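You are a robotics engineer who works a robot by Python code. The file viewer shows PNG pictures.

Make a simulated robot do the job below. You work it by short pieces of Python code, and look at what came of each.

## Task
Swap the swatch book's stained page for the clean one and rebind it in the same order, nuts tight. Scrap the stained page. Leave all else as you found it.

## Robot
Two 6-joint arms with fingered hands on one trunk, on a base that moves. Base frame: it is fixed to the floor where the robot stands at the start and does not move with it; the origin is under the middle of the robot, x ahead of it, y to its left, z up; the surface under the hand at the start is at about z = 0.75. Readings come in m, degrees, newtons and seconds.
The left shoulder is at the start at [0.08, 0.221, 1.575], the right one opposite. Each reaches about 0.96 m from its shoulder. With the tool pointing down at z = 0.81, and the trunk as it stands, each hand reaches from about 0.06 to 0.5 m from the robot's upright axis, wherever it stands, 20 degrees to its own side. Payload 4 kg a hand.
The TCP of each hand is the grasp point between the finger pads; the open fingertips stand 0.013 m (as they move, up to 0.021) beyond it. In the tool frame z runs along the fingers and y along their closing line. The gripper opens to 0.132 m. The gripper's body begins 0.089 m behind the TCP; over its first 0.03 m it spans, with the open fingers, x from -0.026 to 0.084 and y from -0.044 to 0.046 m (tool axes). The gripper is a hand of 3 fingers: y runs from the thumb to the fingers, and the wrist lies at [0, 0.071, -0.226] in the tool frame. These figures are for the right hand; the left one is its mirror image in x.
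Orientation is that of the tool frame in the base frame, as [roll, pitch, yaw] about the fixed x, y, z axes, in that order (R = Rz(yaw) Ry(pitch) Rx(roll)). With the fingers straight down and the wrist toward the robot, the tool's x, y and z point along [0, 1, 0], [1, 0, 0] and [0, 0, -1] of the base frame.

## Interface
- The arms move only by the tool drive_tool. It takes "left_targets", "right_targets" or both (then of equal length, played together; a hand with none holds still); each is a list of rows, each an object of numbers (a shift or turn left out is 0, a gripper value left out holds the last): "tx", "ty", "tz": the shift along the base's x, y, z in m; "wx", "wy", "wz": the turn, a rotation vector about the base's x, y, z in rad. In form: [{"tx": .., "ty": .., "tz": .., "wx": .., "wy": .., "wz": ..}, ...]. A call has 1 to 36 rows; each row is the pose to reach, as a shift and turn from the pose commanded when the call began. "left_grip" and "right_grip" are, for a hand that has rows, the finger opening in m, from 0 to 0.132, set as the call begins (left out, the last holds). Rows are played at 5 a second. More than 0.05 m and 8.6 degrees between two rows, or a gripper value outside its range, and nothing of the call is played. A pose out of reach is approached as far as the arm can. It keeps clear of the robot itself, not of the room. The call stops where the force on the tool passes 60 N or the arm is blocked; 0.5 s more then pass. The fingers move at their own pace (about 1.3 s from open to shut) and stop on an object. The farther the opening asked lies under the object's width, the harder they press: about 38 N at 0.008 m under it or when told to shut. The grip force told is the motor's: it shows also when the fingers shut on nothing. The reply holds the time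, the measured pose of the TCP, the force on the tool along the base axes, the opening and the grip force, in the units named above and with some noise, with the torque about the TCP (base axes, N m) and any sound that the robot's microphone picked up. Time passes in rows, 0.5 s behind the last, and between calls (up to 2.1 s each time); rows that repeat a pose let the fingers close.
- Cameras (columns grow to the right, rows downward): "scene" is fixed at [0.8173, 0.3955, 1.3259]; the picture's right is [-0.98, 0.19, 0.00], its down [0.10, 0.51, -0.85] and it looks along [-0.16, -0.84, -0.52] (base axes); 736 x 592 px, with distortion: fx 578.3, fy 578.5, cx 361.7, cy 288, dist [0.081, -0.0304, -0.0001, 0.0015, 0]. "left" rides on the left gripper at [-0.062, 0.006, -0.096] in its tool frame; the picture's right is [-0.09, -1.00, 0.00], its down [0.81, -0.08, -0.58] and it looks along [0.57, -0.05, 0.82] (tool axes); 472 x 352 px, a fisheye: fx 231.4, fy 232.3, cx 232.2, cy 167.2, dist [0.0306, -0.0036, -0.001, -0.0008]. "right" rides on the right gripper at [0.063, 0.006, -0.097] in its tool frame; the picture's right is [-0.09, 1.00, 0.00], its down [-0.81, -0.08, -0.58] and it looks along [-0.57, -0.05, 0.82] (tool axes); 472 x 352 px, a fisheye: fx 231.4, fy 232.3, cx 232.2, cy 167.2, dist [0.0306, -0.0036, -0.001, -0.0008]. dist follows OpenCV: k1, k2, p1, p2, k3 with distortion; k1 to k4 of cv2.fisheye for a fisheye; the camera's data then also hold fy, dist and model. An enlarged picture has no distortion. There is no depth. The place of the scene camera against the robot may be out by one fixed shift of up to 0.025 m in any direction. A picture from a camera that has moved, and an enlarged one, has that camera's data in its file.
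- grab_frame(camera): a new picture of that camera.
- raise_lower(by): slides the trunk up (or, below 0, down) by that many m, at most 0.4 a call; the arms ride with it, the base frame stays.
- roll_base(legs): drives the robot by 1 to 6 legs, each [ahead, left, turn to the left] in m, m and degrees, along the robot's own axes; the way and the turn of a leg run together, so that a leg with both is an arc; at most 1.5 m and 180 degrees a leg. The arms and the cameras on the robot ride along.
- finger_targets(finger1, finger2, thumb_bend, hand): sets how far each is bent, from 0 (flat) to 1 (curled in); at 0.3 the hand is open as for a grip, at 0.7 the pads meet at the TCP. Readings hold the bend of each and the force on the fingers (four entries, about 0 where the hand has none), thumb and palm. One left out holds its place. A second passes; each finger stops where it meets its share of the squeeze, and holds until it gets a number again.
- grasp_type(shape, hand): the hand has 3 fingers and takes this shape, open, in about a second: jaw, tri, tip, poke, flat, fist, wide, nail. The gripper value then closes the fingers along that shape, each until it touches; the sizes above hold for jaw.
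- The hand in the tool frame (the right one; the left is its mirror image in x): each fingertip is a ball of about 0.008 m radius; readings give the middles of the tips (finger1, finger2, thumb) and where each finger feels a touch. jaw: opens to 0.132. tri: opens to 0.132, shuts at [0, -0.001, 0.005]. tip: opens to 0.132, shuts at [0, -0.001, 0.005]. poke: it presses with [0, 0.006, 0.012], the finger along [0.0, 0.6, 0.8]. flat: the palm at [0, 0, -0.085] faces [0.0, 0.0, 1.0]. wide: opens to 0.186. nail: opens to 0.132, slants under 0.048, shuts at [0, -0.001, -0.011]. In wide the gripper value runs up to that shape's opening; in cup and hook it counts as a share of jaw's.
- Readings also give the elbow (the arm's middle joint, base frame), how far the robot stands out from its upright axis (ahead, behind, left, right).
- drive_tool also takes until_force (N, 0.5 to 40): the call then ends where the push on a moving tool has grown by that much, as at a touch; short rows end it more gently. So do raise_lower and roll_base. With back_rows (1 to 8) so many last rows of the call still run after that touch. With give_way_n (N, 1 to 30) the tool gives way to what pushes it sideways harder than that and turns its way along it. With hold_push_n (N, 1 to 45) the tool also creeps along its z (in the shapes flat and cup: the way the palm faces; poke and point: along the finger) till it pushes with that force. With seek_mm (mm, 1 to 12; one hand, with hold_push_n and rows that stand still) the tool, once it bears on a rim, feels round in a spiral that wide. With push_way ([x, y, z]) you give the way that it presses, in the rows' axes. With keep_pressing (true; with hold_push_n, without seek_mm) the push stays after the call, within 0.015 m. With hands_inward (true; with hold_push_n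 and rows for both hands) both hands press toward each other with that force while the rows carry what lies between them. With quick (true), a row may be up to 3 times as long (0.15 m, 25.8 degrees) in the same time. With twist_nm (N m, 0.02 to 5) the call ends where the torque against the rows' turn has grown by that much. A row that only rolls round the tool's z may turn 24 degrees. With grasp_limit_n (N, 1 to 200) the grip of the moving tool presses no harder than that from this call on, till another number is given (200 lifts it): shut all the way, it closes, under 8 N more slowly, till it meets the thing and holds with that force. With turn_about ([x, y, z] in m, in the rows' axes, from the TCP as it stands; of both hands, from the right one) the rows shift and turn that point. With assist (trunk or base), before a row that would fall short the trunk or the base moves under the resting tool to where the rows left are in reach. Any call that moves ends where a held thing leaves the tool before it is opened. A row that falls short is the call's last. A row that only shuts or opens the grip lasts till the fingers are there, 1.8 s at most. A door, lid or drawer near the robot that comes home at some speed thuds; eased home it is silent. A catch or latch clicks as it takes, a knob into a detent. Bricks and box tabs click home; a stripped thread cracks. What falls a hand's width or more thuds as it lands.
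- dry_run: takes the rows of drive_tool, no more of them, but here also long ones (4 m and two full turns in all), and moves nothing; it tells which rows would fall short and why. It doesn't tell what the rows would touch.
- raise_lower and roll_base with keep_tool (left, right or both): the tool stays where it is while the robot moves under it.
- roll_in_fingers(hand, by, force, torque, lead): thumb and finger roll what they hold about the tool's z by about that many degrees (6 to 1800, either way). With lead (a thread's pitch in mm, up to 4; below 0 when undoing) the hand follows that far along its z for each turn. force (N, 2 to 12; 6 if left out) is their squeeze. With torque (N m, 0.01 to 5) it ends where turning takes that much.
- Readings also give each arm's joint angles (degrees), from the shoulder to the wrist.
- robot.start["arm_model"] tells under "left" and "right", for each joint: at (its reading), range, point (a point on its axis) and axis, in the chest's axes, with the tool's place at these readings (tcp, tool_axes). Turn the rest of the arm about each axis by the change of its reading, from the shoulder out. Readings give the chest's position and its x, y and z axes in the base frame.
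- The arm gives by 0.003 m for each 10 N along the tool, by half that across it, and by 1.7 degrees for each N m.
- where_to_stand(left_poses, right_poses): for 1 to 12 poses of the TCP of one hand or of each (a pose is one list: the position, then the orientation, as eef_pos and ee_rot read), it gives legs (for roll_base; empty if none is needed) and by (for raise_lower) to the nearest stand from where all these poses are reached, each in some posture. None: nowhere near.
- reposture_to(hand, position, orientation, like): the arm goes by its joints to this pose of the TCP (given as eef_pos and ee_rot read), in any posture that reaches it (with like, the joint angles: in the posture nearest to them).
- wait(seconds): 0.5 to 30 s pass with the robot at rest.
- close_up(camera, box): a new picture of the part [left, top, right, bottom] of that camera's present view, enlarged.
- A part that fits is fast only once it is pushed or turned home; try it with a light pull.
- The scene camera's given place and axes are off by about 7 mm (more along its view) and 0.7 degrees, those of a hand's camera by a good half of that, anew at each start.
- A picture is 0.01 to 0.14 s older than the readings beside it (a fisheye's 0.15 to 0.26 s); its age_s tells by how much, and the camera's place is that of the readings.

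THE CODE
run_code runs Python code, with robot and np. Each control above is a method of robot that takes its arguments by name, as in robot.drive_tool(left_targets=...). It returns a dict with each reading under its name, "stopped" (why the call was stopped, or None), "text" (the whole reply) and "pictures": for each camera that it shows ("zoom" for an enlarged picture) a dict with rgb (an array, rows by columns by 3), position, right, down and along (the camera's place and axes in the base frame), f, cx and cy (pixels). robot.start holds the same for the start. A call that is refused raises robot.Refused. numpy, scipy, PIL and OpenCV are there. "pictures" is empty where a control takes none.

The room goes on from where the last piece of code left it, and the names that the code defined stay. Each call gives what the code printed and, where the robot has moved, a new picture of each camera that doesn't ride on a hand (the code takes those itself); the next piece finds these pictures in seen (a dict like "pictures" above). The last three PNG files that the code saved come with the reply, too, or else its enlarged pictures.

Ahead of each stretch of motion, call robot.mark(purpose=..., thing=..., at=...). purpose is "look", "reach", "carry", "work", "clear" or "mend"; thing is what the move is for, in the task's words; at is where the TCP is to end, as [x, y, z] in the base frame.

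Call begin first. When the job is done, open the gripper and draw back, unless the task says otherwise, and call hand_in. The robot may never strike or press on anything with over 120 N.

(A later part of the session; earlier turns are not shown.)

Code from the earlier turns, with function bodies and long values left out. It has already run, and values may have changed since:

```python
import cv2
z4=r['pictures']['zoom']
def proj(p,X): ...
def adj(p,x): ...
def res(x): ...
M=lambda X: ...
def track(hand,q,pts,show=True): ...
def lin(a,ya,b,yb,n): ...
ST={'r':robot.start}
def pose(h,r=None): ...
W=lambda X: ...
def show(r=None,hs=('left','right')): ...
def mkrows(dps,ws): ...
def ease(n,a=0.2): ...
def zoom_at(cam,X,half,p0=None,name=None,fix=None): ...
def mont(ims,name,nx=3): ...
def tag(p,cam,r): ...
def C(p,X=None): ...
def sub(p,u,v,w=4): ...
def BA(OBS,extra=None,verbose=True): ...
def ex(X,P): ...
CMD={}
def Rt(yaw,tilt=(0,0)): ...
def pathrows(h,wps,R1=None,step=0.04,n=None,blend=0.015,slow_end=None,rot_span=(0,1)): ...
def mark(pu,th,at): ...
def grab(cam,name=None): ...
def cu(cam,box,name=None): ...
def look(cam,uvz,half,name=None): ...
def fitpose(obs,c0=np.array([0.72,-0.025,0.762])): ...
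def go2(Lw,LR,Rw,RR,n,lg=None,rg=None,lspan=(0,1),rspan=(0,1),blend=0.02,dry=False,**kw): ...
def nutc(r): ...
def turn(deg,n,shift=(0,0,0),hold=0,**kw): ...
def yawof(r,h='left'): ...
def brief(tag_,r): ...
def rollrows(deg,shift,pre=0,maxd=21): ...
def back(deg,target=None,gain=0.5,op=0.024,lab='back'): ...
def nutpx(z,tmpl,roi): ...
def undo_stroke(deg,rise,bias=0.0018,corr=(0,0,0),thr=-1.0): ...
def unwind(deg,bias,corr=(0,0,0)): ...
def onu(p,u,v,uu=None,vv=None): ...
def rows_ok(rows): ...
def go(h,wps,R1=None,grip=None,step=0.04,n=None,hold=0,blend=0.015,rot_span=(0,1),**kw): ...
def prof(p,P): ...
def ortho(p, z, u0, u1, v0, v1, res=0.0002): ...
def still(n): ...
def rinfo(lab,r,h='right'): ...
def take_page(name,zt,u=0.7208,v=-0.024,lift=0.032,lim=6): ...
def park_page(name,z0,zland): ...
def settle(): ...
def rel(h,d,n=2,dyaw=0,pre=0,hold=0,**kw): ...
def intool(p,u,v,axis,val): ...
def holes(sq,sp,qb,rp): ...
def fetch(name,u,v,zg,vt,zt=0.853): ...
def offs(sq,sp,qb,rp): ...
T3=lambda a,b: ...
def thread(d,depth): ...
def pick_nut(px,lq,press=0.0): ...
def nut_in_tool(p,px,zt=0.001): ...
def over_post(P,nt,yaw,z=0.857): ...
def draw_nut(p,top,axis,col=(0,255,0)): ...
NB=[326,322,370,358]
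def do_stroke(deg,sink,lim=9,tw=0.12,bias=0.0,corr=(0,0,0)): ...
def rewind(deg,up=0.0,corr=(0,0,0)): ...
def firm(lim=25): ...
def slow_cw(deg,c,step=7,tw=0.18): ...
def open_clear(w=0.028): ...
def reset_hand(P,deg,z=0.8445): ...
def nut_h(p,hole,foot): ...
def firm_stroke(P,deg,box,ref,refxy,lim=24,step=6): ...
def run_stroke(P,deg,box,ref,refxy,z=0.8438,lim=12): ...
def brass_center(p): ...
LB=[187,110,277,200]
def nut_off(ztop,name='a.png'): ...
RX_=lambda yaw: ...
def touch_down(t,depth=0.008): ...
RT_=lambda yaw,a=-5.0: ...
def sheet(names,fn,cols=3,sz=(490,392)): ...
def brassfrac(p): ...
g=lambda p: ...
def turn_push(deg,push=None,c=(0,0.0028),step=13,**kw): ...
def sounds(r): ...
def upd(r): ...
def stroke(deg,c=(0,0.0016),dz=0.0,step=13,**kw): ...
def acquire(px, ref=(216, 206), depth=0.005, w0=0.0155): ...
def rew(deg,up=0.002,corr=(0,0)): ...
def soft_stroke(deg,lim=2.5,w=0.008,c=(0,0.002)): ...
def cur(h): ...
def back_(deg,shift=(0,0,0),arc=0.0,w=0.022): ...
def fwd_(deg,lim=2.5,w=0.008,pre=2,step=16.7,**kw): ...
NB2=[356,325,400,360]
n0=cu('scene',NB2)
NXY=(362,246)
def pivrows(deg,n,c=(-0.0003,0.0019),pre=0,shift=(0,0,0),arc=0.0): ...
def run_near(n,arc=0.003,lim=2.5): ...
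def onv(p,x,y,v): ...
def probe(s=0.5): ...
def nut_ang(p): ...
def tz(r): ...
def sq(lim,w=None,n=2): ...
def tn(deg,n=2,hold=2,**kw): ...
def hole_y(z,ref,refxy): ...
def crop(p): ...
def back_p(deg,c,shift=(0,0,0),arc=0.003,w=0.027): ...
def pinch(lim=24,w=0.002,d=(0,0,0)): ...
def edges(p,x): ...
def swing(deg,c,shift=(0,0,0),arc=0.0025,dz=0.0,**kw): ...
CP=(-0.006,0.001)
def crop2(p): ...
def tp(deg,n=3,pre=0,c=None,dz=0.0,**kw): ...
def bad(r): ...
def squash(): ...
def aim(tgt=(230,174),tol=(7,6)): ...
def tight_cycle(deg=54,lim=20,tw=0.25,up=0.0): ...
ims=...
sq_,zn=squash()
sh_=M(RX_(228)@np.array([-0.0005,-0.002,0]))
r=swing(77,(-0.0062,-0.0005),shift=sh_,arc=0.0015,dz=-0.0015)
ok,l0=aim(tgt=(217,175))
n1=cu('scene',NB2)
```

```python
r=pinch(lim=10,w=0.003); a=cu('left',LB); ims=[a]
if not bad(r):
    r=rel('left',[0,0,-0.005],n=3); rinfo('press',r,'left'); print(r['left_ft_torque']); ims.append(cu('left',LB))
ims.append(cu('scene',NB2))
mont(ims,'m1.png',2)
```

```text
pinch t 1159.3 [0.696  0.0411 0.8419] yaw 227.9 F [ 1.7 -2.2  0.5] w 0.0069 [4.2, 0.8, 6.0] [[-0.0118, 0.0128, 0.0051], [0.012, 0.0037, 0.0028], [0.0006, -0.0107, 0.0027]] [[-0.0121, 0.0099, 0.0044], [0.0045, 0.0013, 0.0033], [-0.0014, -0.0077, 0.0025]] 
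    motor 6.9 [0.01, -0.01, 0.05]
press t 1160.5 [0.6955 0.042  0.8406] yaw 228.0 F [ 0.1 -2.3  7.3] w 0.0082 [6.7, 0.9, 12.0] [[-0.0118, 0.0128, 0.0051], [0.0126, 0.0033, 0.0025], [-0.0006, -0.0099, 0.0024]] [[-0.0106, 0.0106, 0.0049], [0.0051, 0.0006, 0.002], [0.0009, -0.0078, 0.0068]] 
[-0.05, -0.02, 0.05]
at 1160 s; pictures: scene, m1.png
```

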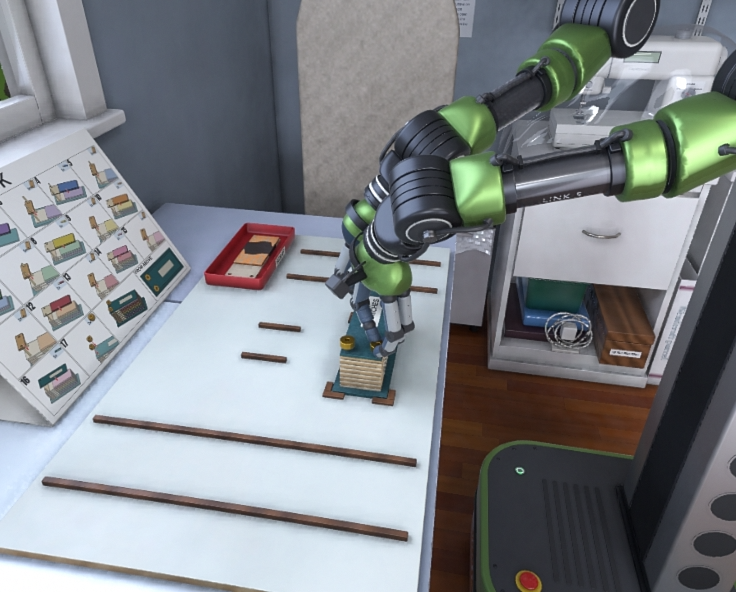

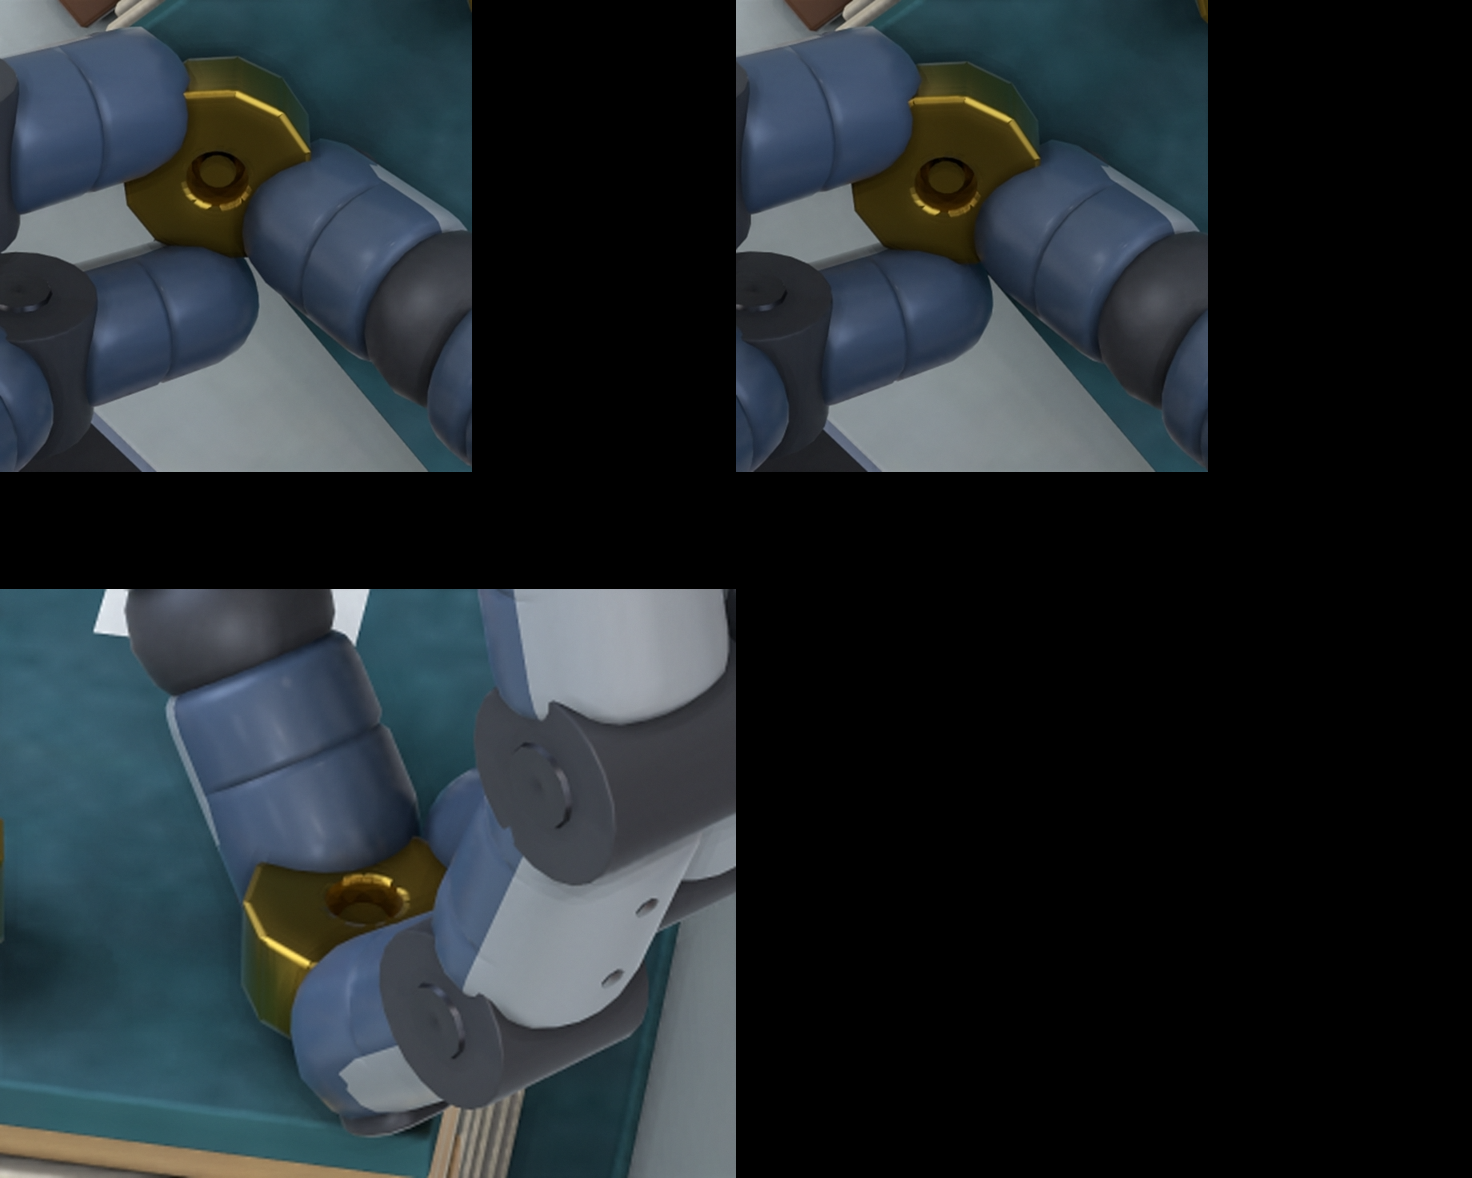

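```python
CP=(-0.006,0.0015)
def bad(r): return r['stopped'] or np.linalg.norm(r['left_wrist_force'][:2])>8 or r['left_fingertips'][2][2]<0.0005
ims=[crop2(cu('left',LB))]
for k in range(2):
    r=tp(24,n=3,pre=0,dz=-0.002 if k==0 else 0,grasp_limit_n=18 if k==0 else 22); ims.append(crop2(cu('left',LB)))
    if bad(r): break
mont(ims,'m2.png',3)
```

```text
turn t 1161.7 [0.695  0.0422 0.8403] yaw 204.2 F [ 2.6 -5.6 12. ] w 0.007 [18.5, 2.2, 17.1] [[-0.0122, 0.0135, 0.0049], [0.0116, -0.0073, -0.0017], [-0.0002, -0.0073, 0.0016]] [[-0.0098, 0.0127, 0.009], [0.0058, -0.0031, -0.0008], [0.0003, -0.0059, 0.0021]] 
    motor 17.4 T nut [ 0.28 -0.1   0.12]
turn t 1163.2 [0.6924 0.0453 0.8415] yaw 180.1 F [-2.2 -6.5 13. ] w 0.0064 [21.0, 0.1, 23.8] [[-0.0122, 0.0135, 0.0049], [0.0124, -0.0052, -0.0012], [-0.0005, -0.0094, 0.0019]] [[-0.0117, 0.0119, 0.0094], None, [-0.0013, -0.0056, 0.0041]] 
    motor 17.4 T nut [ 0.07 -0.05  0.24]
at 1163 s; pictures: scene, m2.png
```

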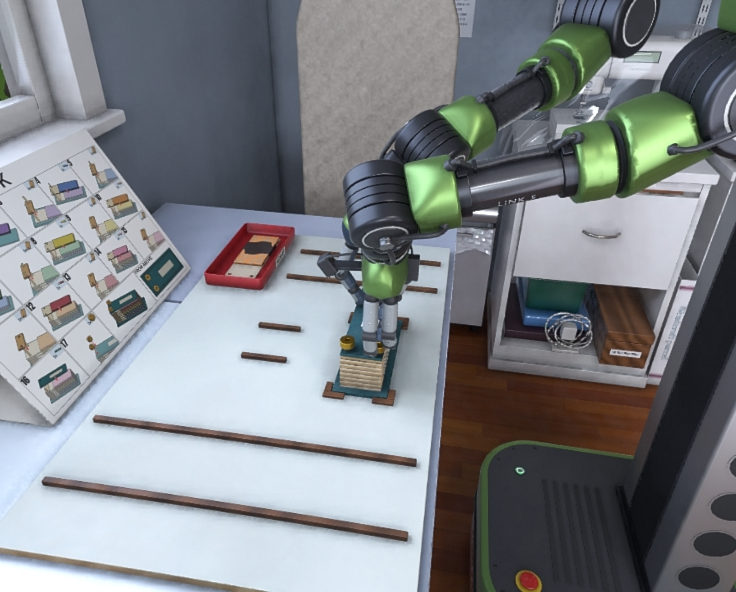

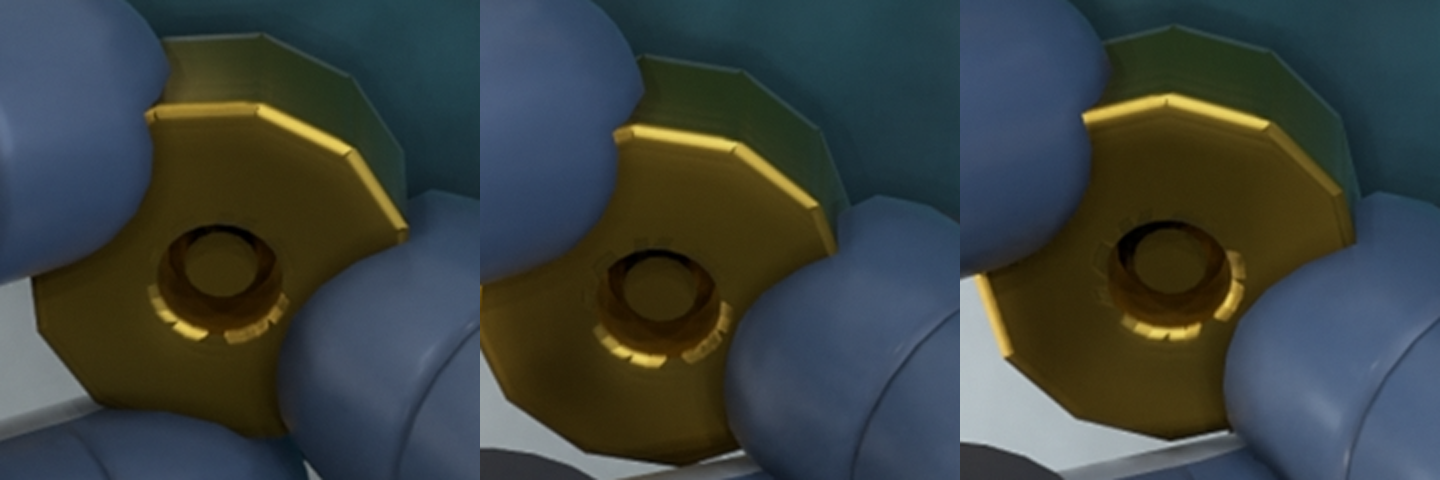

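```python
r=upd(robot.drive_tool(left_targets=mkrows([[0,0,0.003],[0,0,0.007],[0,0,0.0105]],[[0,0,0]]*3),left_grip=0.026)); rinfo('open',r,'left'); CMD.clear()
a=cu('left',LB)
r=go('left',[[0.7038,0.0503,0.8475]],RT_(225,-4.0),n=7,hold=1); rinfo('set',r,'left')
b=cu('left',LB); c0=brass_center(b); print(c0, nut_in_tool(b,c0[:2],pose('left')[0][2]-0.8413))
n1=cu('scene',NB2); print(hole_y(n1,n0,NXY),squash()[0])
mont([a,b,n1],'m3.png',2)
```

```text
open t 1164.3 [0.6927 0.047  0.8458] yaw 179.8 F [ 0.4 -0.5 -0.8] w 0.0294 [0.0, 0.1, 0.0] [[-0.0125, 0.0201, 0.0058], [0.0114, 0.02, 0.0046], [0.0006, -0.0238, 0.0041]] None 
t 1166.4 stopped: None
  left uvz [0.7052 0.0505 0.8479] rpy [ 175.9   -0.1 -134.9] F [1.  0.2 1. ] T [ 0.02 -0.   -0.03] w 0.0259 ff 0.1 [0.0, 0.1, 0.1, 0.0, 0.0, 0.0] q [7.1, -6.1, 0.0, 85.2, 32.4, -59.3, 116.3]
set t 1166.4 [0.7052 0.0505 0.8479] yaw 225.1 F [1.  0.2 1. ] w 0.0259 [0.0, 0.1, 0.0] [[-0.0125, 0.0201, 0.0058], [0.0114, 0.02, 0.0046], [0.0006, -0.0214, 0.0039]] None 
(np.float64(216.0), np.float64(238.10399999999998), np.int32(172)) [0.0062 0.0018 0.0066]
(-34, 64, 0.55) [np.float64(-2.22), np.float64(-2.44), np.float64(-2.67)]
at 1166 s; pictures: scene, m3.png
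```

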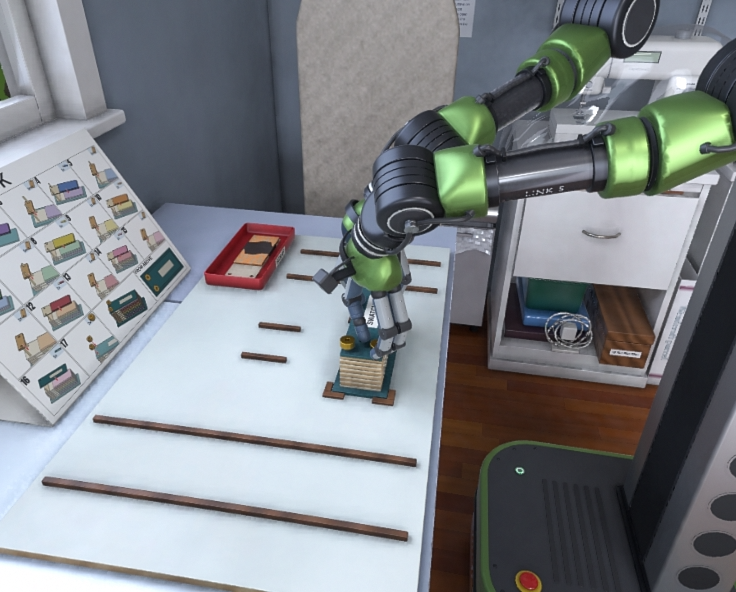

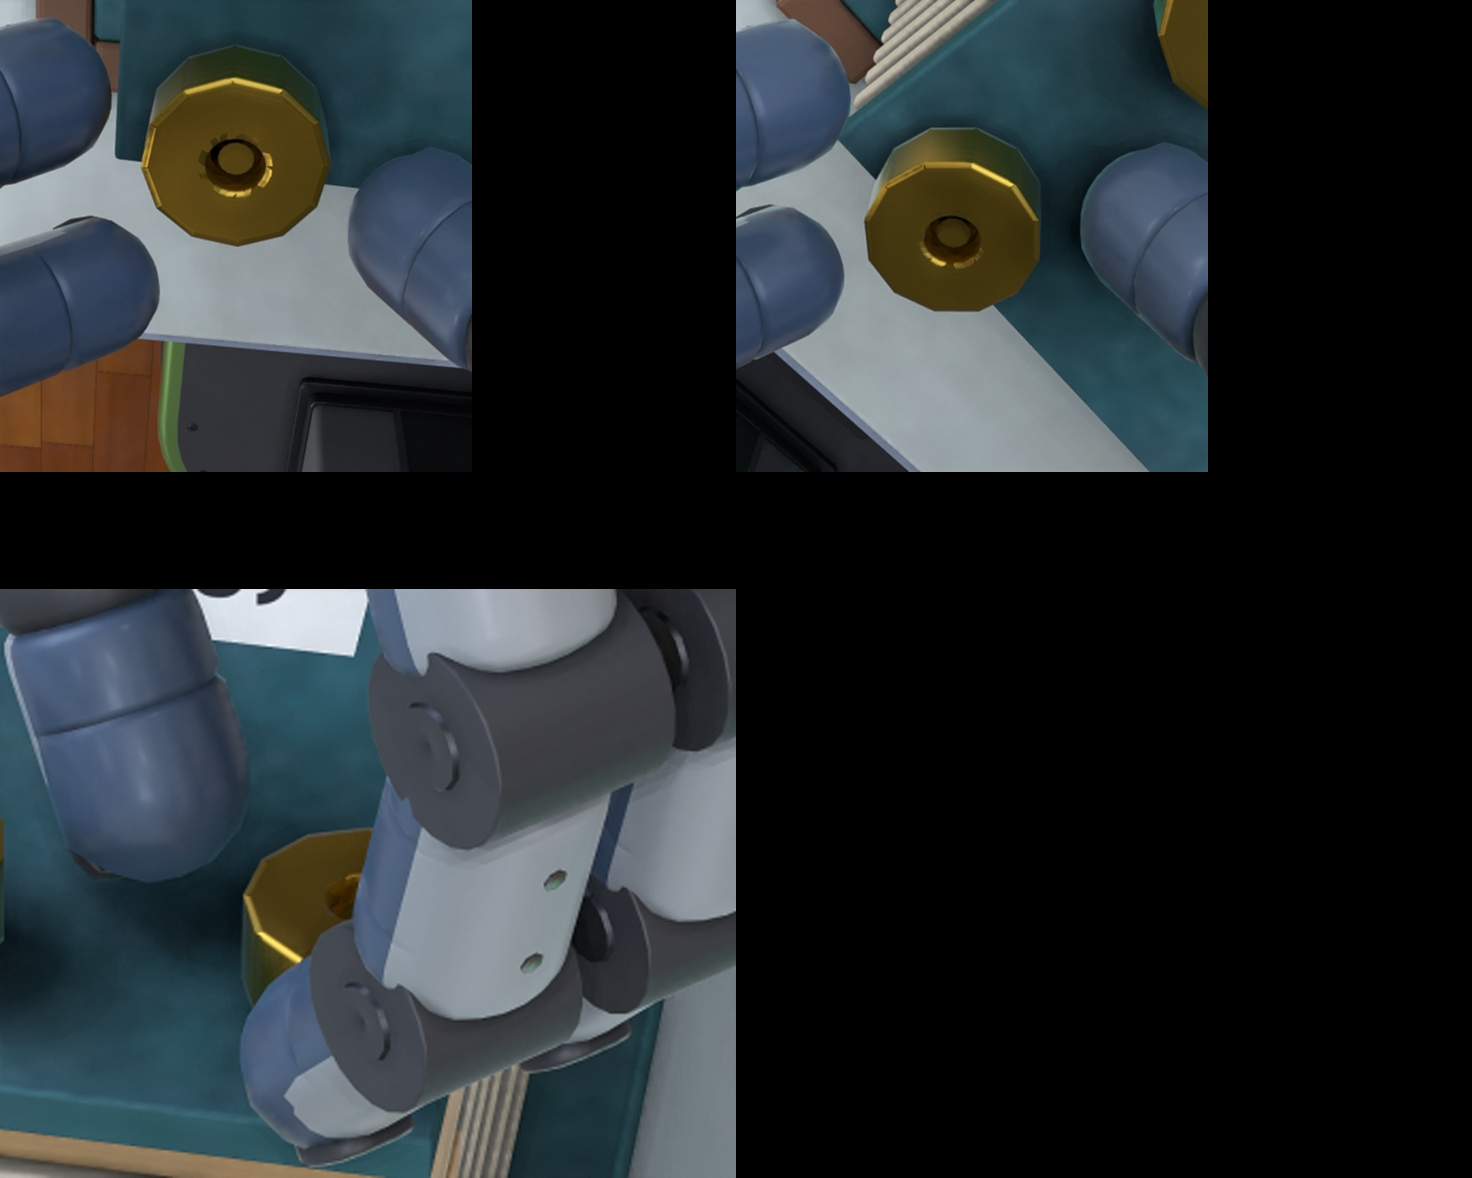

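```python
def px_of(p,t): return proj(C(p),p['tp']+p['tR']@np.array(t))[0]
b=cu('left',LB); BIAS=np.array([206,213])-px_of(b,(-0.0003,0.002,0.001)); print(BIAS)
for t in [(-0.006,0.0005,0.001),(0.006,0.0005,0.001),(0.006,0.0005,0.0066)]: print(t,px_of(b,t)+BIAS)
def nut_tool(p,px,zt): return nut_in_tool(p,np.array(px)-BIAS,zt)
t=nut_tool(b,brass_center(b)[:2],0.0066); print(t)
d=pose('left')[1]@np.array([t[0]-0.0058,t[1]-0.0008,0]); d[2]=0; print(M(d))
r=upd(robot.drive_tool(left_targets=mkrows([d+[0,0,-0.0055*k] for k in (0.3,0.7,1)],[[0,0,0]]*3),left_grip=0.022)); CMD.clear(); rinfo('down',r,'left')
b=cu('left',LB); c0=brass_center(b); print(c0,nut_tool(b,c0[:2],pose('left')[0][2]-0.8413))
mont([b,cu('scene',NB2)],'m1.png',2)
```

```text
[-12.0223  -2.9496]
(-0.006, 0.0005, 0.001) [224.3935 169.0091]
(0.006, 0.0005, 0.001) [214.4532 261.387 ]
(0.006, 0.0005, 0.0066) [214.9512 234.8794]
[0.0064 0.0003 0.0066]
[-0.0001 -0.0008  0.    ]
down t 1167.4 [0.7034 0.0489 0.8439] yaw 225.1 F [-0.8 -0.2  3.7] w 0.0205 [0.0, 0.0, 4.0] [[-0.0122, 0.0191, 0.0049], [0.0118, 0.0191, 0.0046], [-0.0005, -0.0179, 0.0041]] [None, None, [0.0035, -0.0185, 0.0133]] 
(np.float64(211.0), np.float64(247.43200000000002), np.int32(176)) [0.0035 0.0004 0.0026]
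at 1167 s; pictures: scene, m1.png
```

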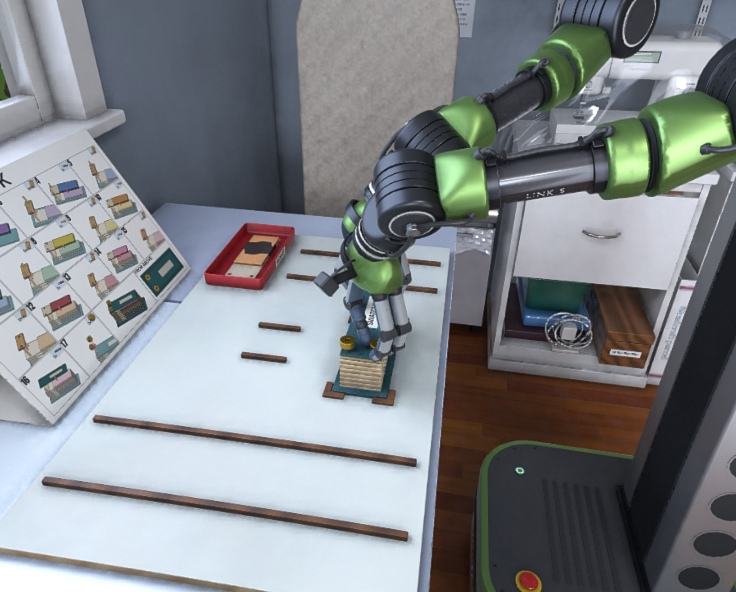

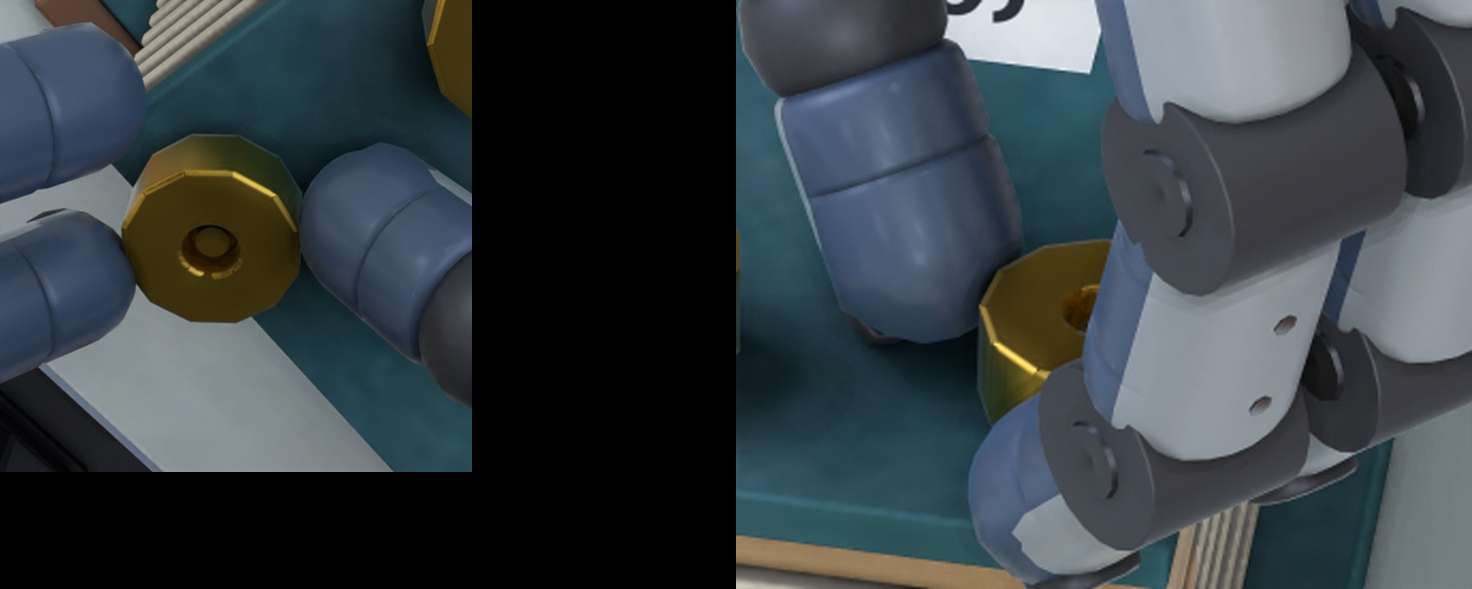

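```python
r=pinch(lim=10,w=0.003,d=(-0.0006,0,-0.004)); a=cu('left',LB); print(brass_center(a))
mont([a,cu('scene',[315,320,415,410])],'m2.png',2)
```

```text
pinch t 1168.5 [0.7061 0.0493 0.8417] yaw 225.0 F [ 0.6 -2.   7. ] w 0.0128 [0.4, 7.5, 11.4] [[-0.0124, 0.0067, 0.0029], [0.0105, 0.0179, 0.0058], [-0.0001, -0.0115, 0.0022]] [[-0.004, 0.0048, 0.003], [0.0086, 0.0131, 0.0053], [0.003, -0.0098, 0.0069]] 
    motor 10.2 [-0.04, 0.01, 0.05]
(np.float64(188.0), np.float64(259.596), np.int32(178))
at 1168 s; pictures: scene, m2.png
```

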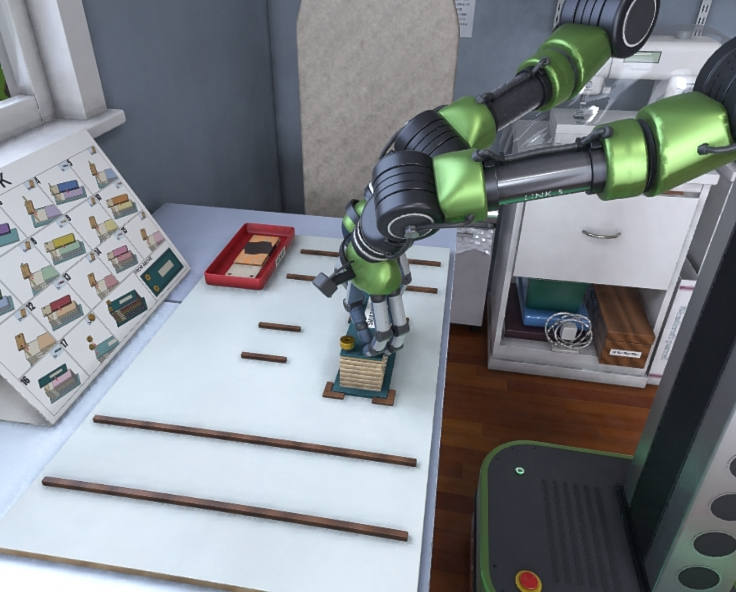

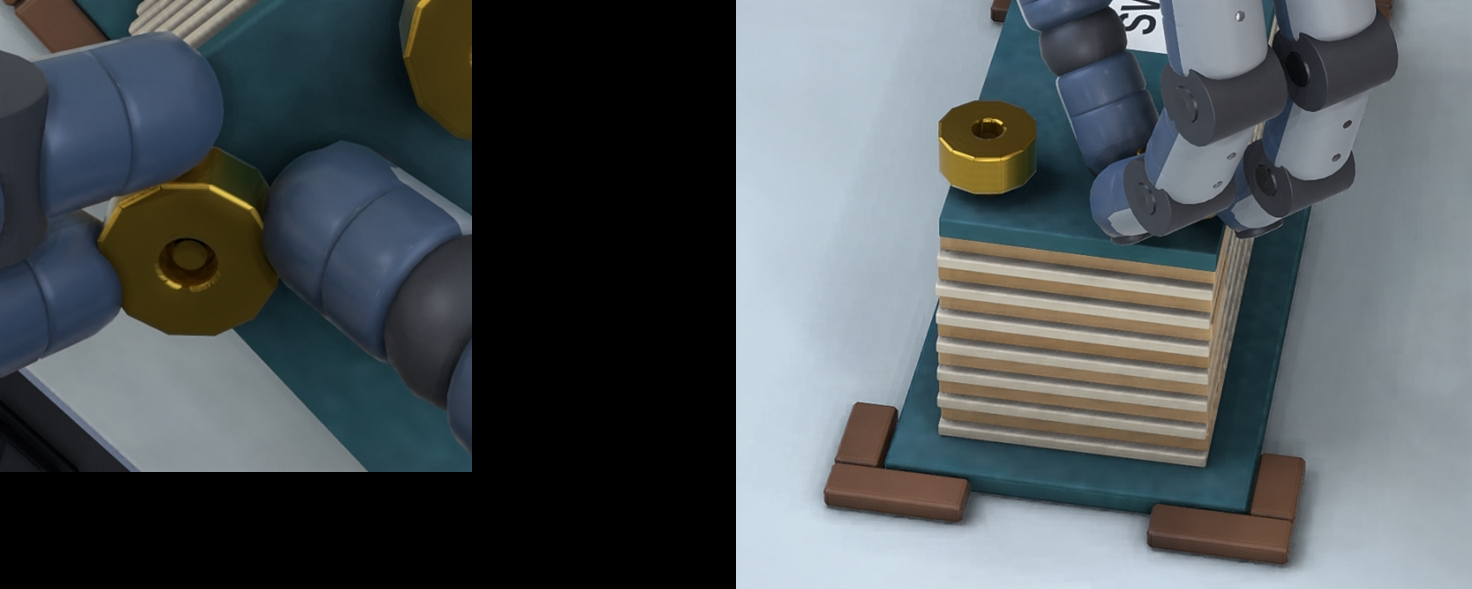

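```python
CP=(0.0056,0.0015)
def crop3(p): return cv2.resize(p['rgb'][130:370,80:320],(480,480),interpolation=cv2.INTER_CUBIC)
ims=[crop3(cu('left',LB))]
r=tp(22,n=3,pre=1,grasp_limit_n=18); ims.append(crop3(cu('left',LB)))
mont(ims,'m3.png',3)
```

```text
turn t 1169.8 [0.7066 0.0474 0.8401] yaw 203.5 F [2.1 1.3 4.7] w 0.0106 [0.0, 15.2, 11.6] [[-0.0116, -0.0011, -0.0002], [0.0117, 0.0172, 0.0055], [-0.0006, -0.0083, 0.0011]] [None, [0.0098, 0.013, 0.0056], [0.0011, -0.0064, 0.0029]] 
    motor 18.2 T nut [0.11 0.04 0.1 ]
at 1170 s; pictures: scene, m3.png
```

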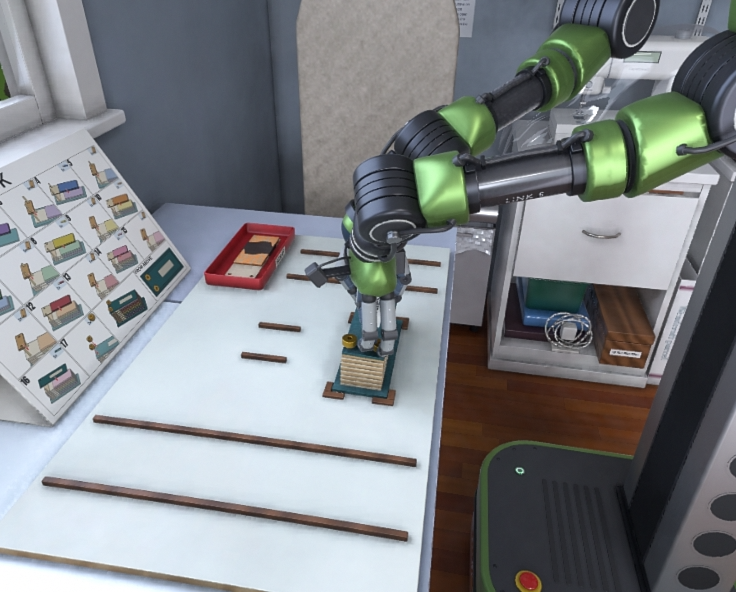

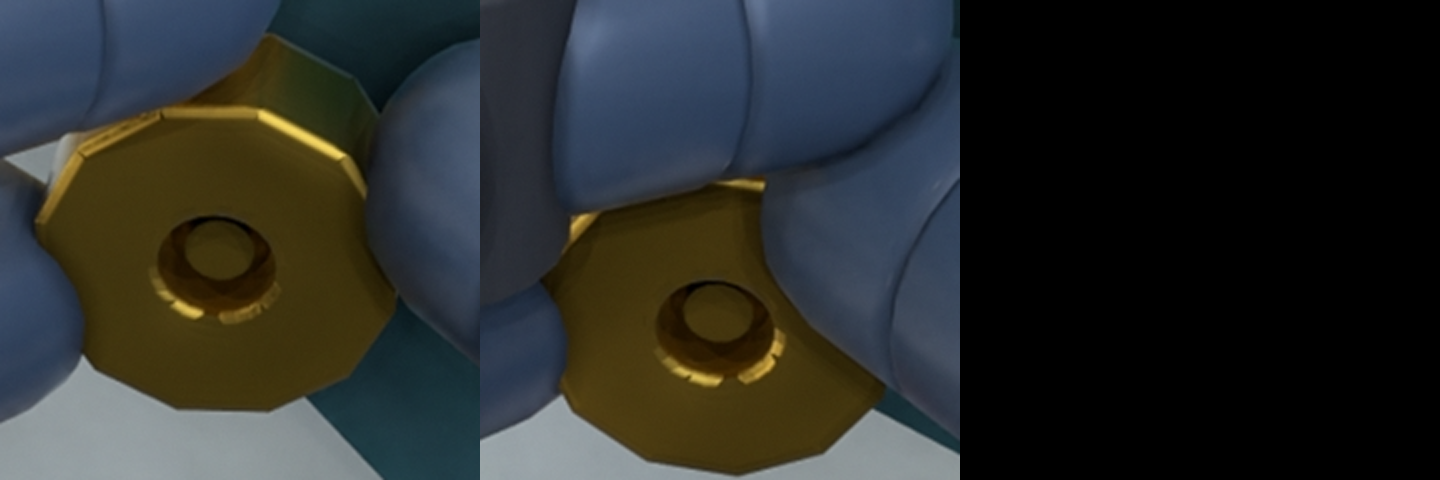

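```python
mark('reach','far nut',[0.7425,0.0445,0.8435])
r=upd(robot.drive_tool(left_targets=mkrows([[0,0,0.003],[0,0,0.008],[0,0,0.016],[0,0,0.022]],[[0,0,0]]*4),left_grip=0.024,grasp_limit_n=4)); rinfo('open',r,'left'); CMD.clear()
a=cu('left',LB); s0_=cu('scene',[315,320,415,410])
r=go('left',[[0.7425,0.0445,0.861],[0.7425,0.0445,0.850]],RX_(218),n=7,blend=0.008,hold=1,rot_span=(0,0.8)); rinfo('set',r,'left')
b=cu('left',LB); c0=brass_center(b); print(c0, nut_tool(b,c0[:2],pose('left')[0][2]-0.8432))
for t in [(-0.0003,0.002,0.001),(-0.0003,0.002,0.0068)]: print(px_of(b,t)+BIAS)
mont([a,b,s0_,cu('scene',NB)],'m1.png',2)
```

```text
open t 1171.5 [0.7044 0.0467 0.8602] yaw 203.3 F [-0.  -1.  -0.7] w 0.0231 [0.0, 0.1, 0.0] [[-0.013, 0.0189, 0.0046], [0.0125, 0.0195, 0.0052], [0.0002, -0.0212, 0.0041]] None 
t 1173.3 stopped: None
  left uvz [0.7429 0.0454 0.8493] rpy [ 178.6   -0.1 -142. ] F [ 0.8 -0.1  0. ] T [-0.02  0.02  0.03] w 0.0225 ff 0.1 [0.0, 0.1, 0.0, 0.0, 0.1, 0.0] q [7.7, -0.2, 0.0, 79.2, 37.1, -62.4, 107.8]
set t 1173.3 [0.7429 0.0454 0.8493] yaw 218.0 F [ 0.8 -0.1  0. ] w 0.0225 [0.0, 0.1, 0.1] [[-0.0125, 0.0198, 0.0052], [0.0125, 0.0195, 0.0052], [0.0002, -0.0212, 0.0041]] None 
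(np.float64(215.5), np.float64(189.522), np.int32(171)) [-0.0004 -0.0003  0.0061]
[194.6191 211.9049]
[195.8588 185.885 ]
at 1173 s; pictures: scene, m1.png
```

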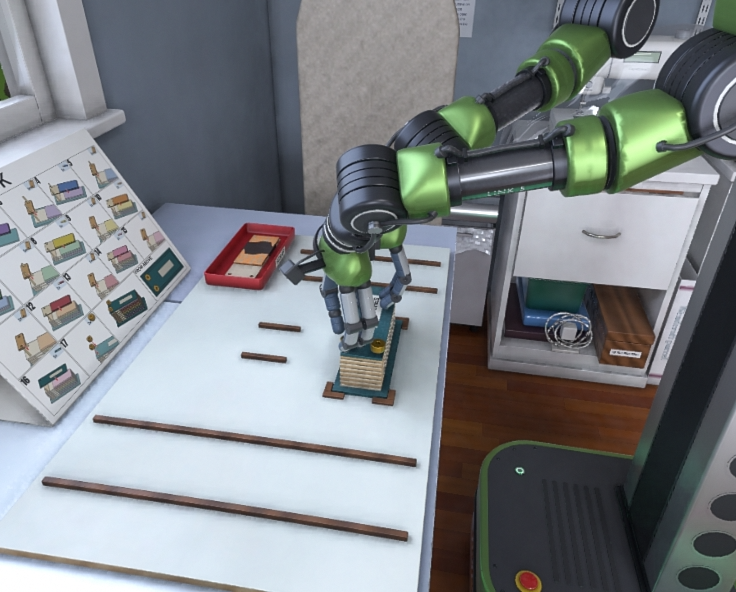

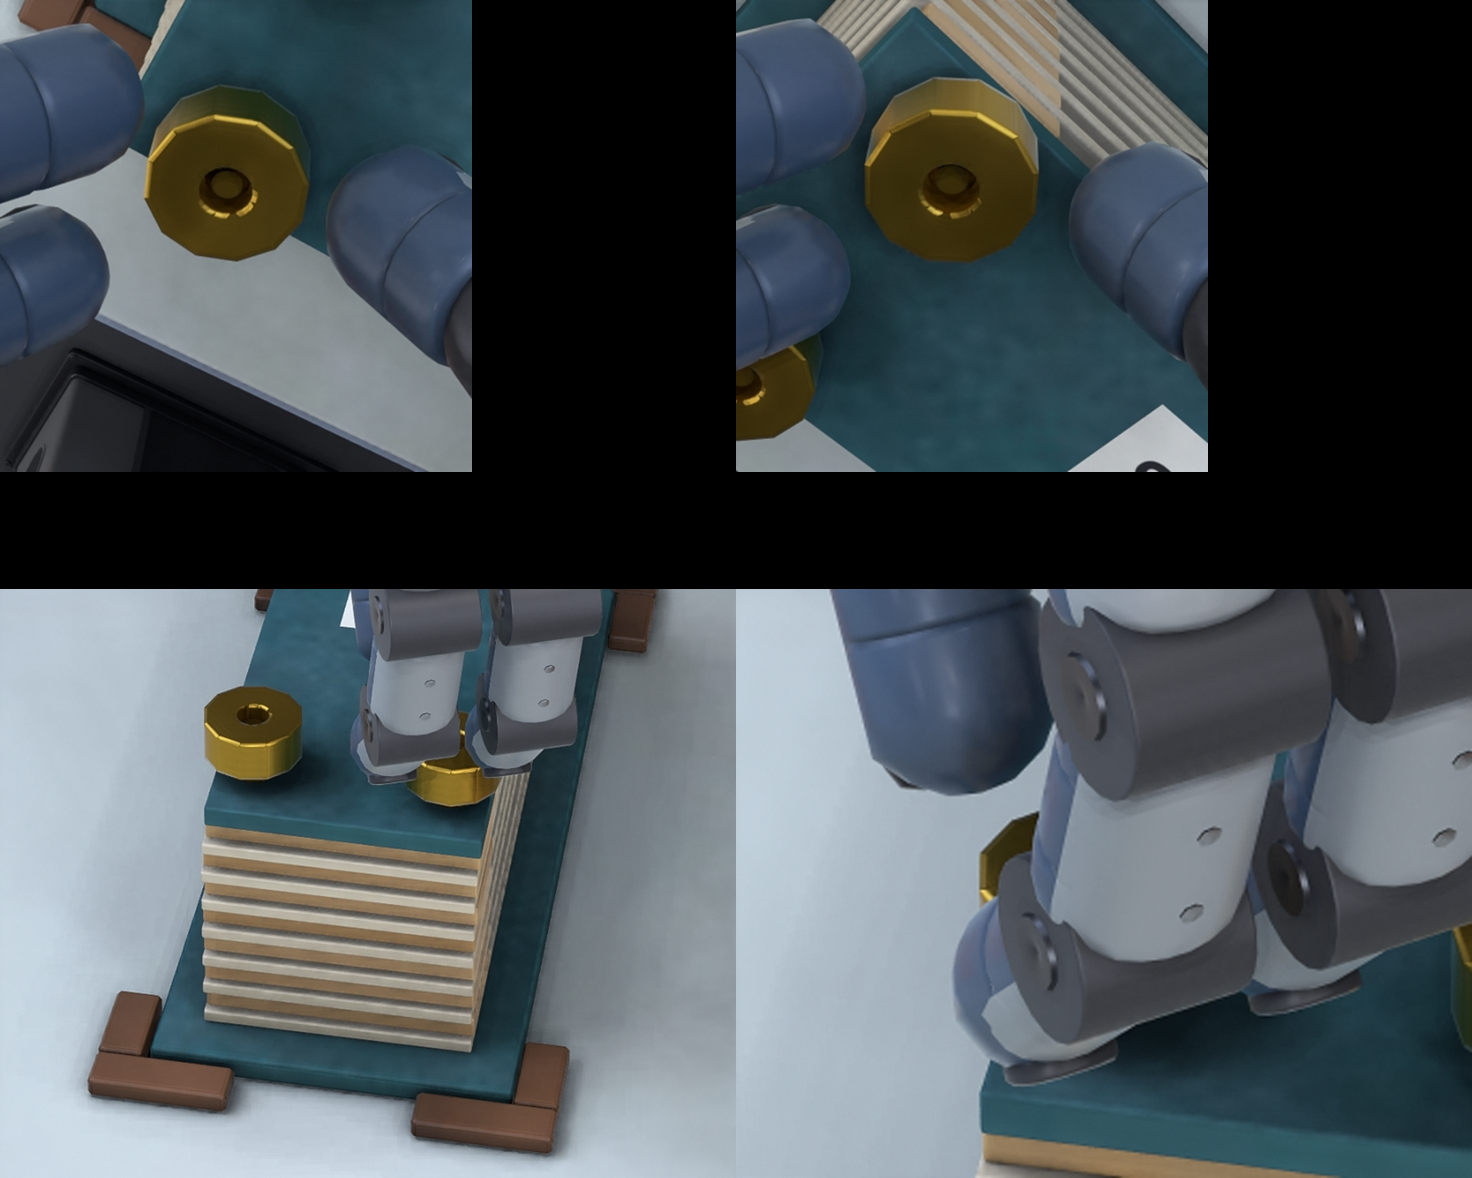

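```python
d=pose('left')[1]@np.array([0.0,-0.0008,0]); d[2]=0
r=upd(robot.drive_tool(left_targets=mkrows([d+[0,0,-0.0056*k] for k in (0.45,0.8,1)],[[0,0,0]]*3))); CMD.clear(); rinfo('down',r,'left')
mark('work','screw the far nut down',[0.7405,0.0445,0.8435])
def crop4(p): return cv2.resize(p['rgb'][90:330,87:327],(480,480),interpolation=cv2.INTER_CUBIC)
def run_far(n,lim=3.0,deg=105,arc=0.0035):
    ims=[]
    for k in range(n):
        ok,l0=aim(tgt=(207,212),tol=(9,10)); 
        if not ok: ims.append(crop4(l0)); print('AIM'); break
        r=fwd_(deg,step=15.1,lim=lim); l1=cu('left',LB); ims+=[crop4(l0),crop4(l1)]; print('   px',np.round(brass_center(l1)[:2]))
        if r['stopped'] or np.linalg.norm(r['left_wrist_force'])>7 or nutc(r)[1]<0.013: print('ABORT'); break
        r=back_(deg,arc=arc)
        if r['stopped'] or abs(yawof(r,'left')-218)>3 or np.linalg.norm(r['left_wrist_force'])>4: print('ABORT'); break
    ims=ims[-6:]; mont(ims[0::2]+ims[1::2],'m%d.png'%(int(ST['r']['t'])),max(1,(len(ims)+1)//2))
if r['left_wrist_force'][2]<2.5: run_far(2)
```

```text
down t 1174.1 [0.7435 0.0446 0.8452] yaw 217.9 F [0.2 0.2 0.4] w 0.0225 [0.0, 0.0, 0.0] [[-0.0125, 0.0198, 0.0052], [0.0125, 0.0195, 0.0052], [0.0002, -0.0212, 0.0041]] None 
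   px 204 217
turn t 1176.8 [0.7407 0.0463 0.8438] yaw 112.8 F [-2.2 -0.7  0. ] w 0.0113 [1.0, 1.5, 3.5] [[-0.0125, 0.013, 0.0045], [0.0119, 0.014, 0.0053], [0.0006, -0.015, 0.0042]] [[-0.0073, 0.008, 0.0047], [0.0067, 0.0088, 0.0057], [0.0003, -0.0081, 0.0051]] 
   T [0.03, -0.02, 0.05] rad 16.9 [0.2 1.9] Fr [0.4, 0.4, 0.1]
   px [210. 221.]
back t 1178.8 [0.7437 0.0451 0.8456] yaw 218.0 F [ 0.2 -0.3  0.4] w 0.0222 [0.0, 0.1, 0.0] [[-0.0116, 0.0184, 0.0055], [0.0127, 0.0191, 0.0046], [0.0001, -0.021, 0.0043]] None 
   px 196 213
   trimmed px 202 216
turn t 1182.1 [0.7414 0.0454 0.8446] yaw 112.9 F [-2.5 -0.3 -0.7] w 0.0107 [1.1, 2.4, 4.0] [[-0.0128, 0.014, 0.0051], [0.0117, 0.0135, 0.0039], [0.0003, -0.0142, 0.004]] [[-0.0084, 0.0081, 0.005], [0.0059, 0.01, 0.0048], [0.0009, -0.0078, 0.0053]] 
   T [-0.02, -0.02, 0.05] rad 16.7 [-0.8  2.4] Fr [-1.7, -0.4, -0.3]
   px [210. 213.]
back t 1184.2 [0.7448 0.0461 0.8443] yaw 217.9 F [ 0.3 -0.1 -0.8] w 0.0221 [0.1, 0.0, 0.1] [[-0.0119, 0.0188, 0.0048], [0.0119, 0.0194, 0.0044], [-0.0006, -0.0208, 0.004]] None
at 1184 s; pictures: scene, m1184.png
```

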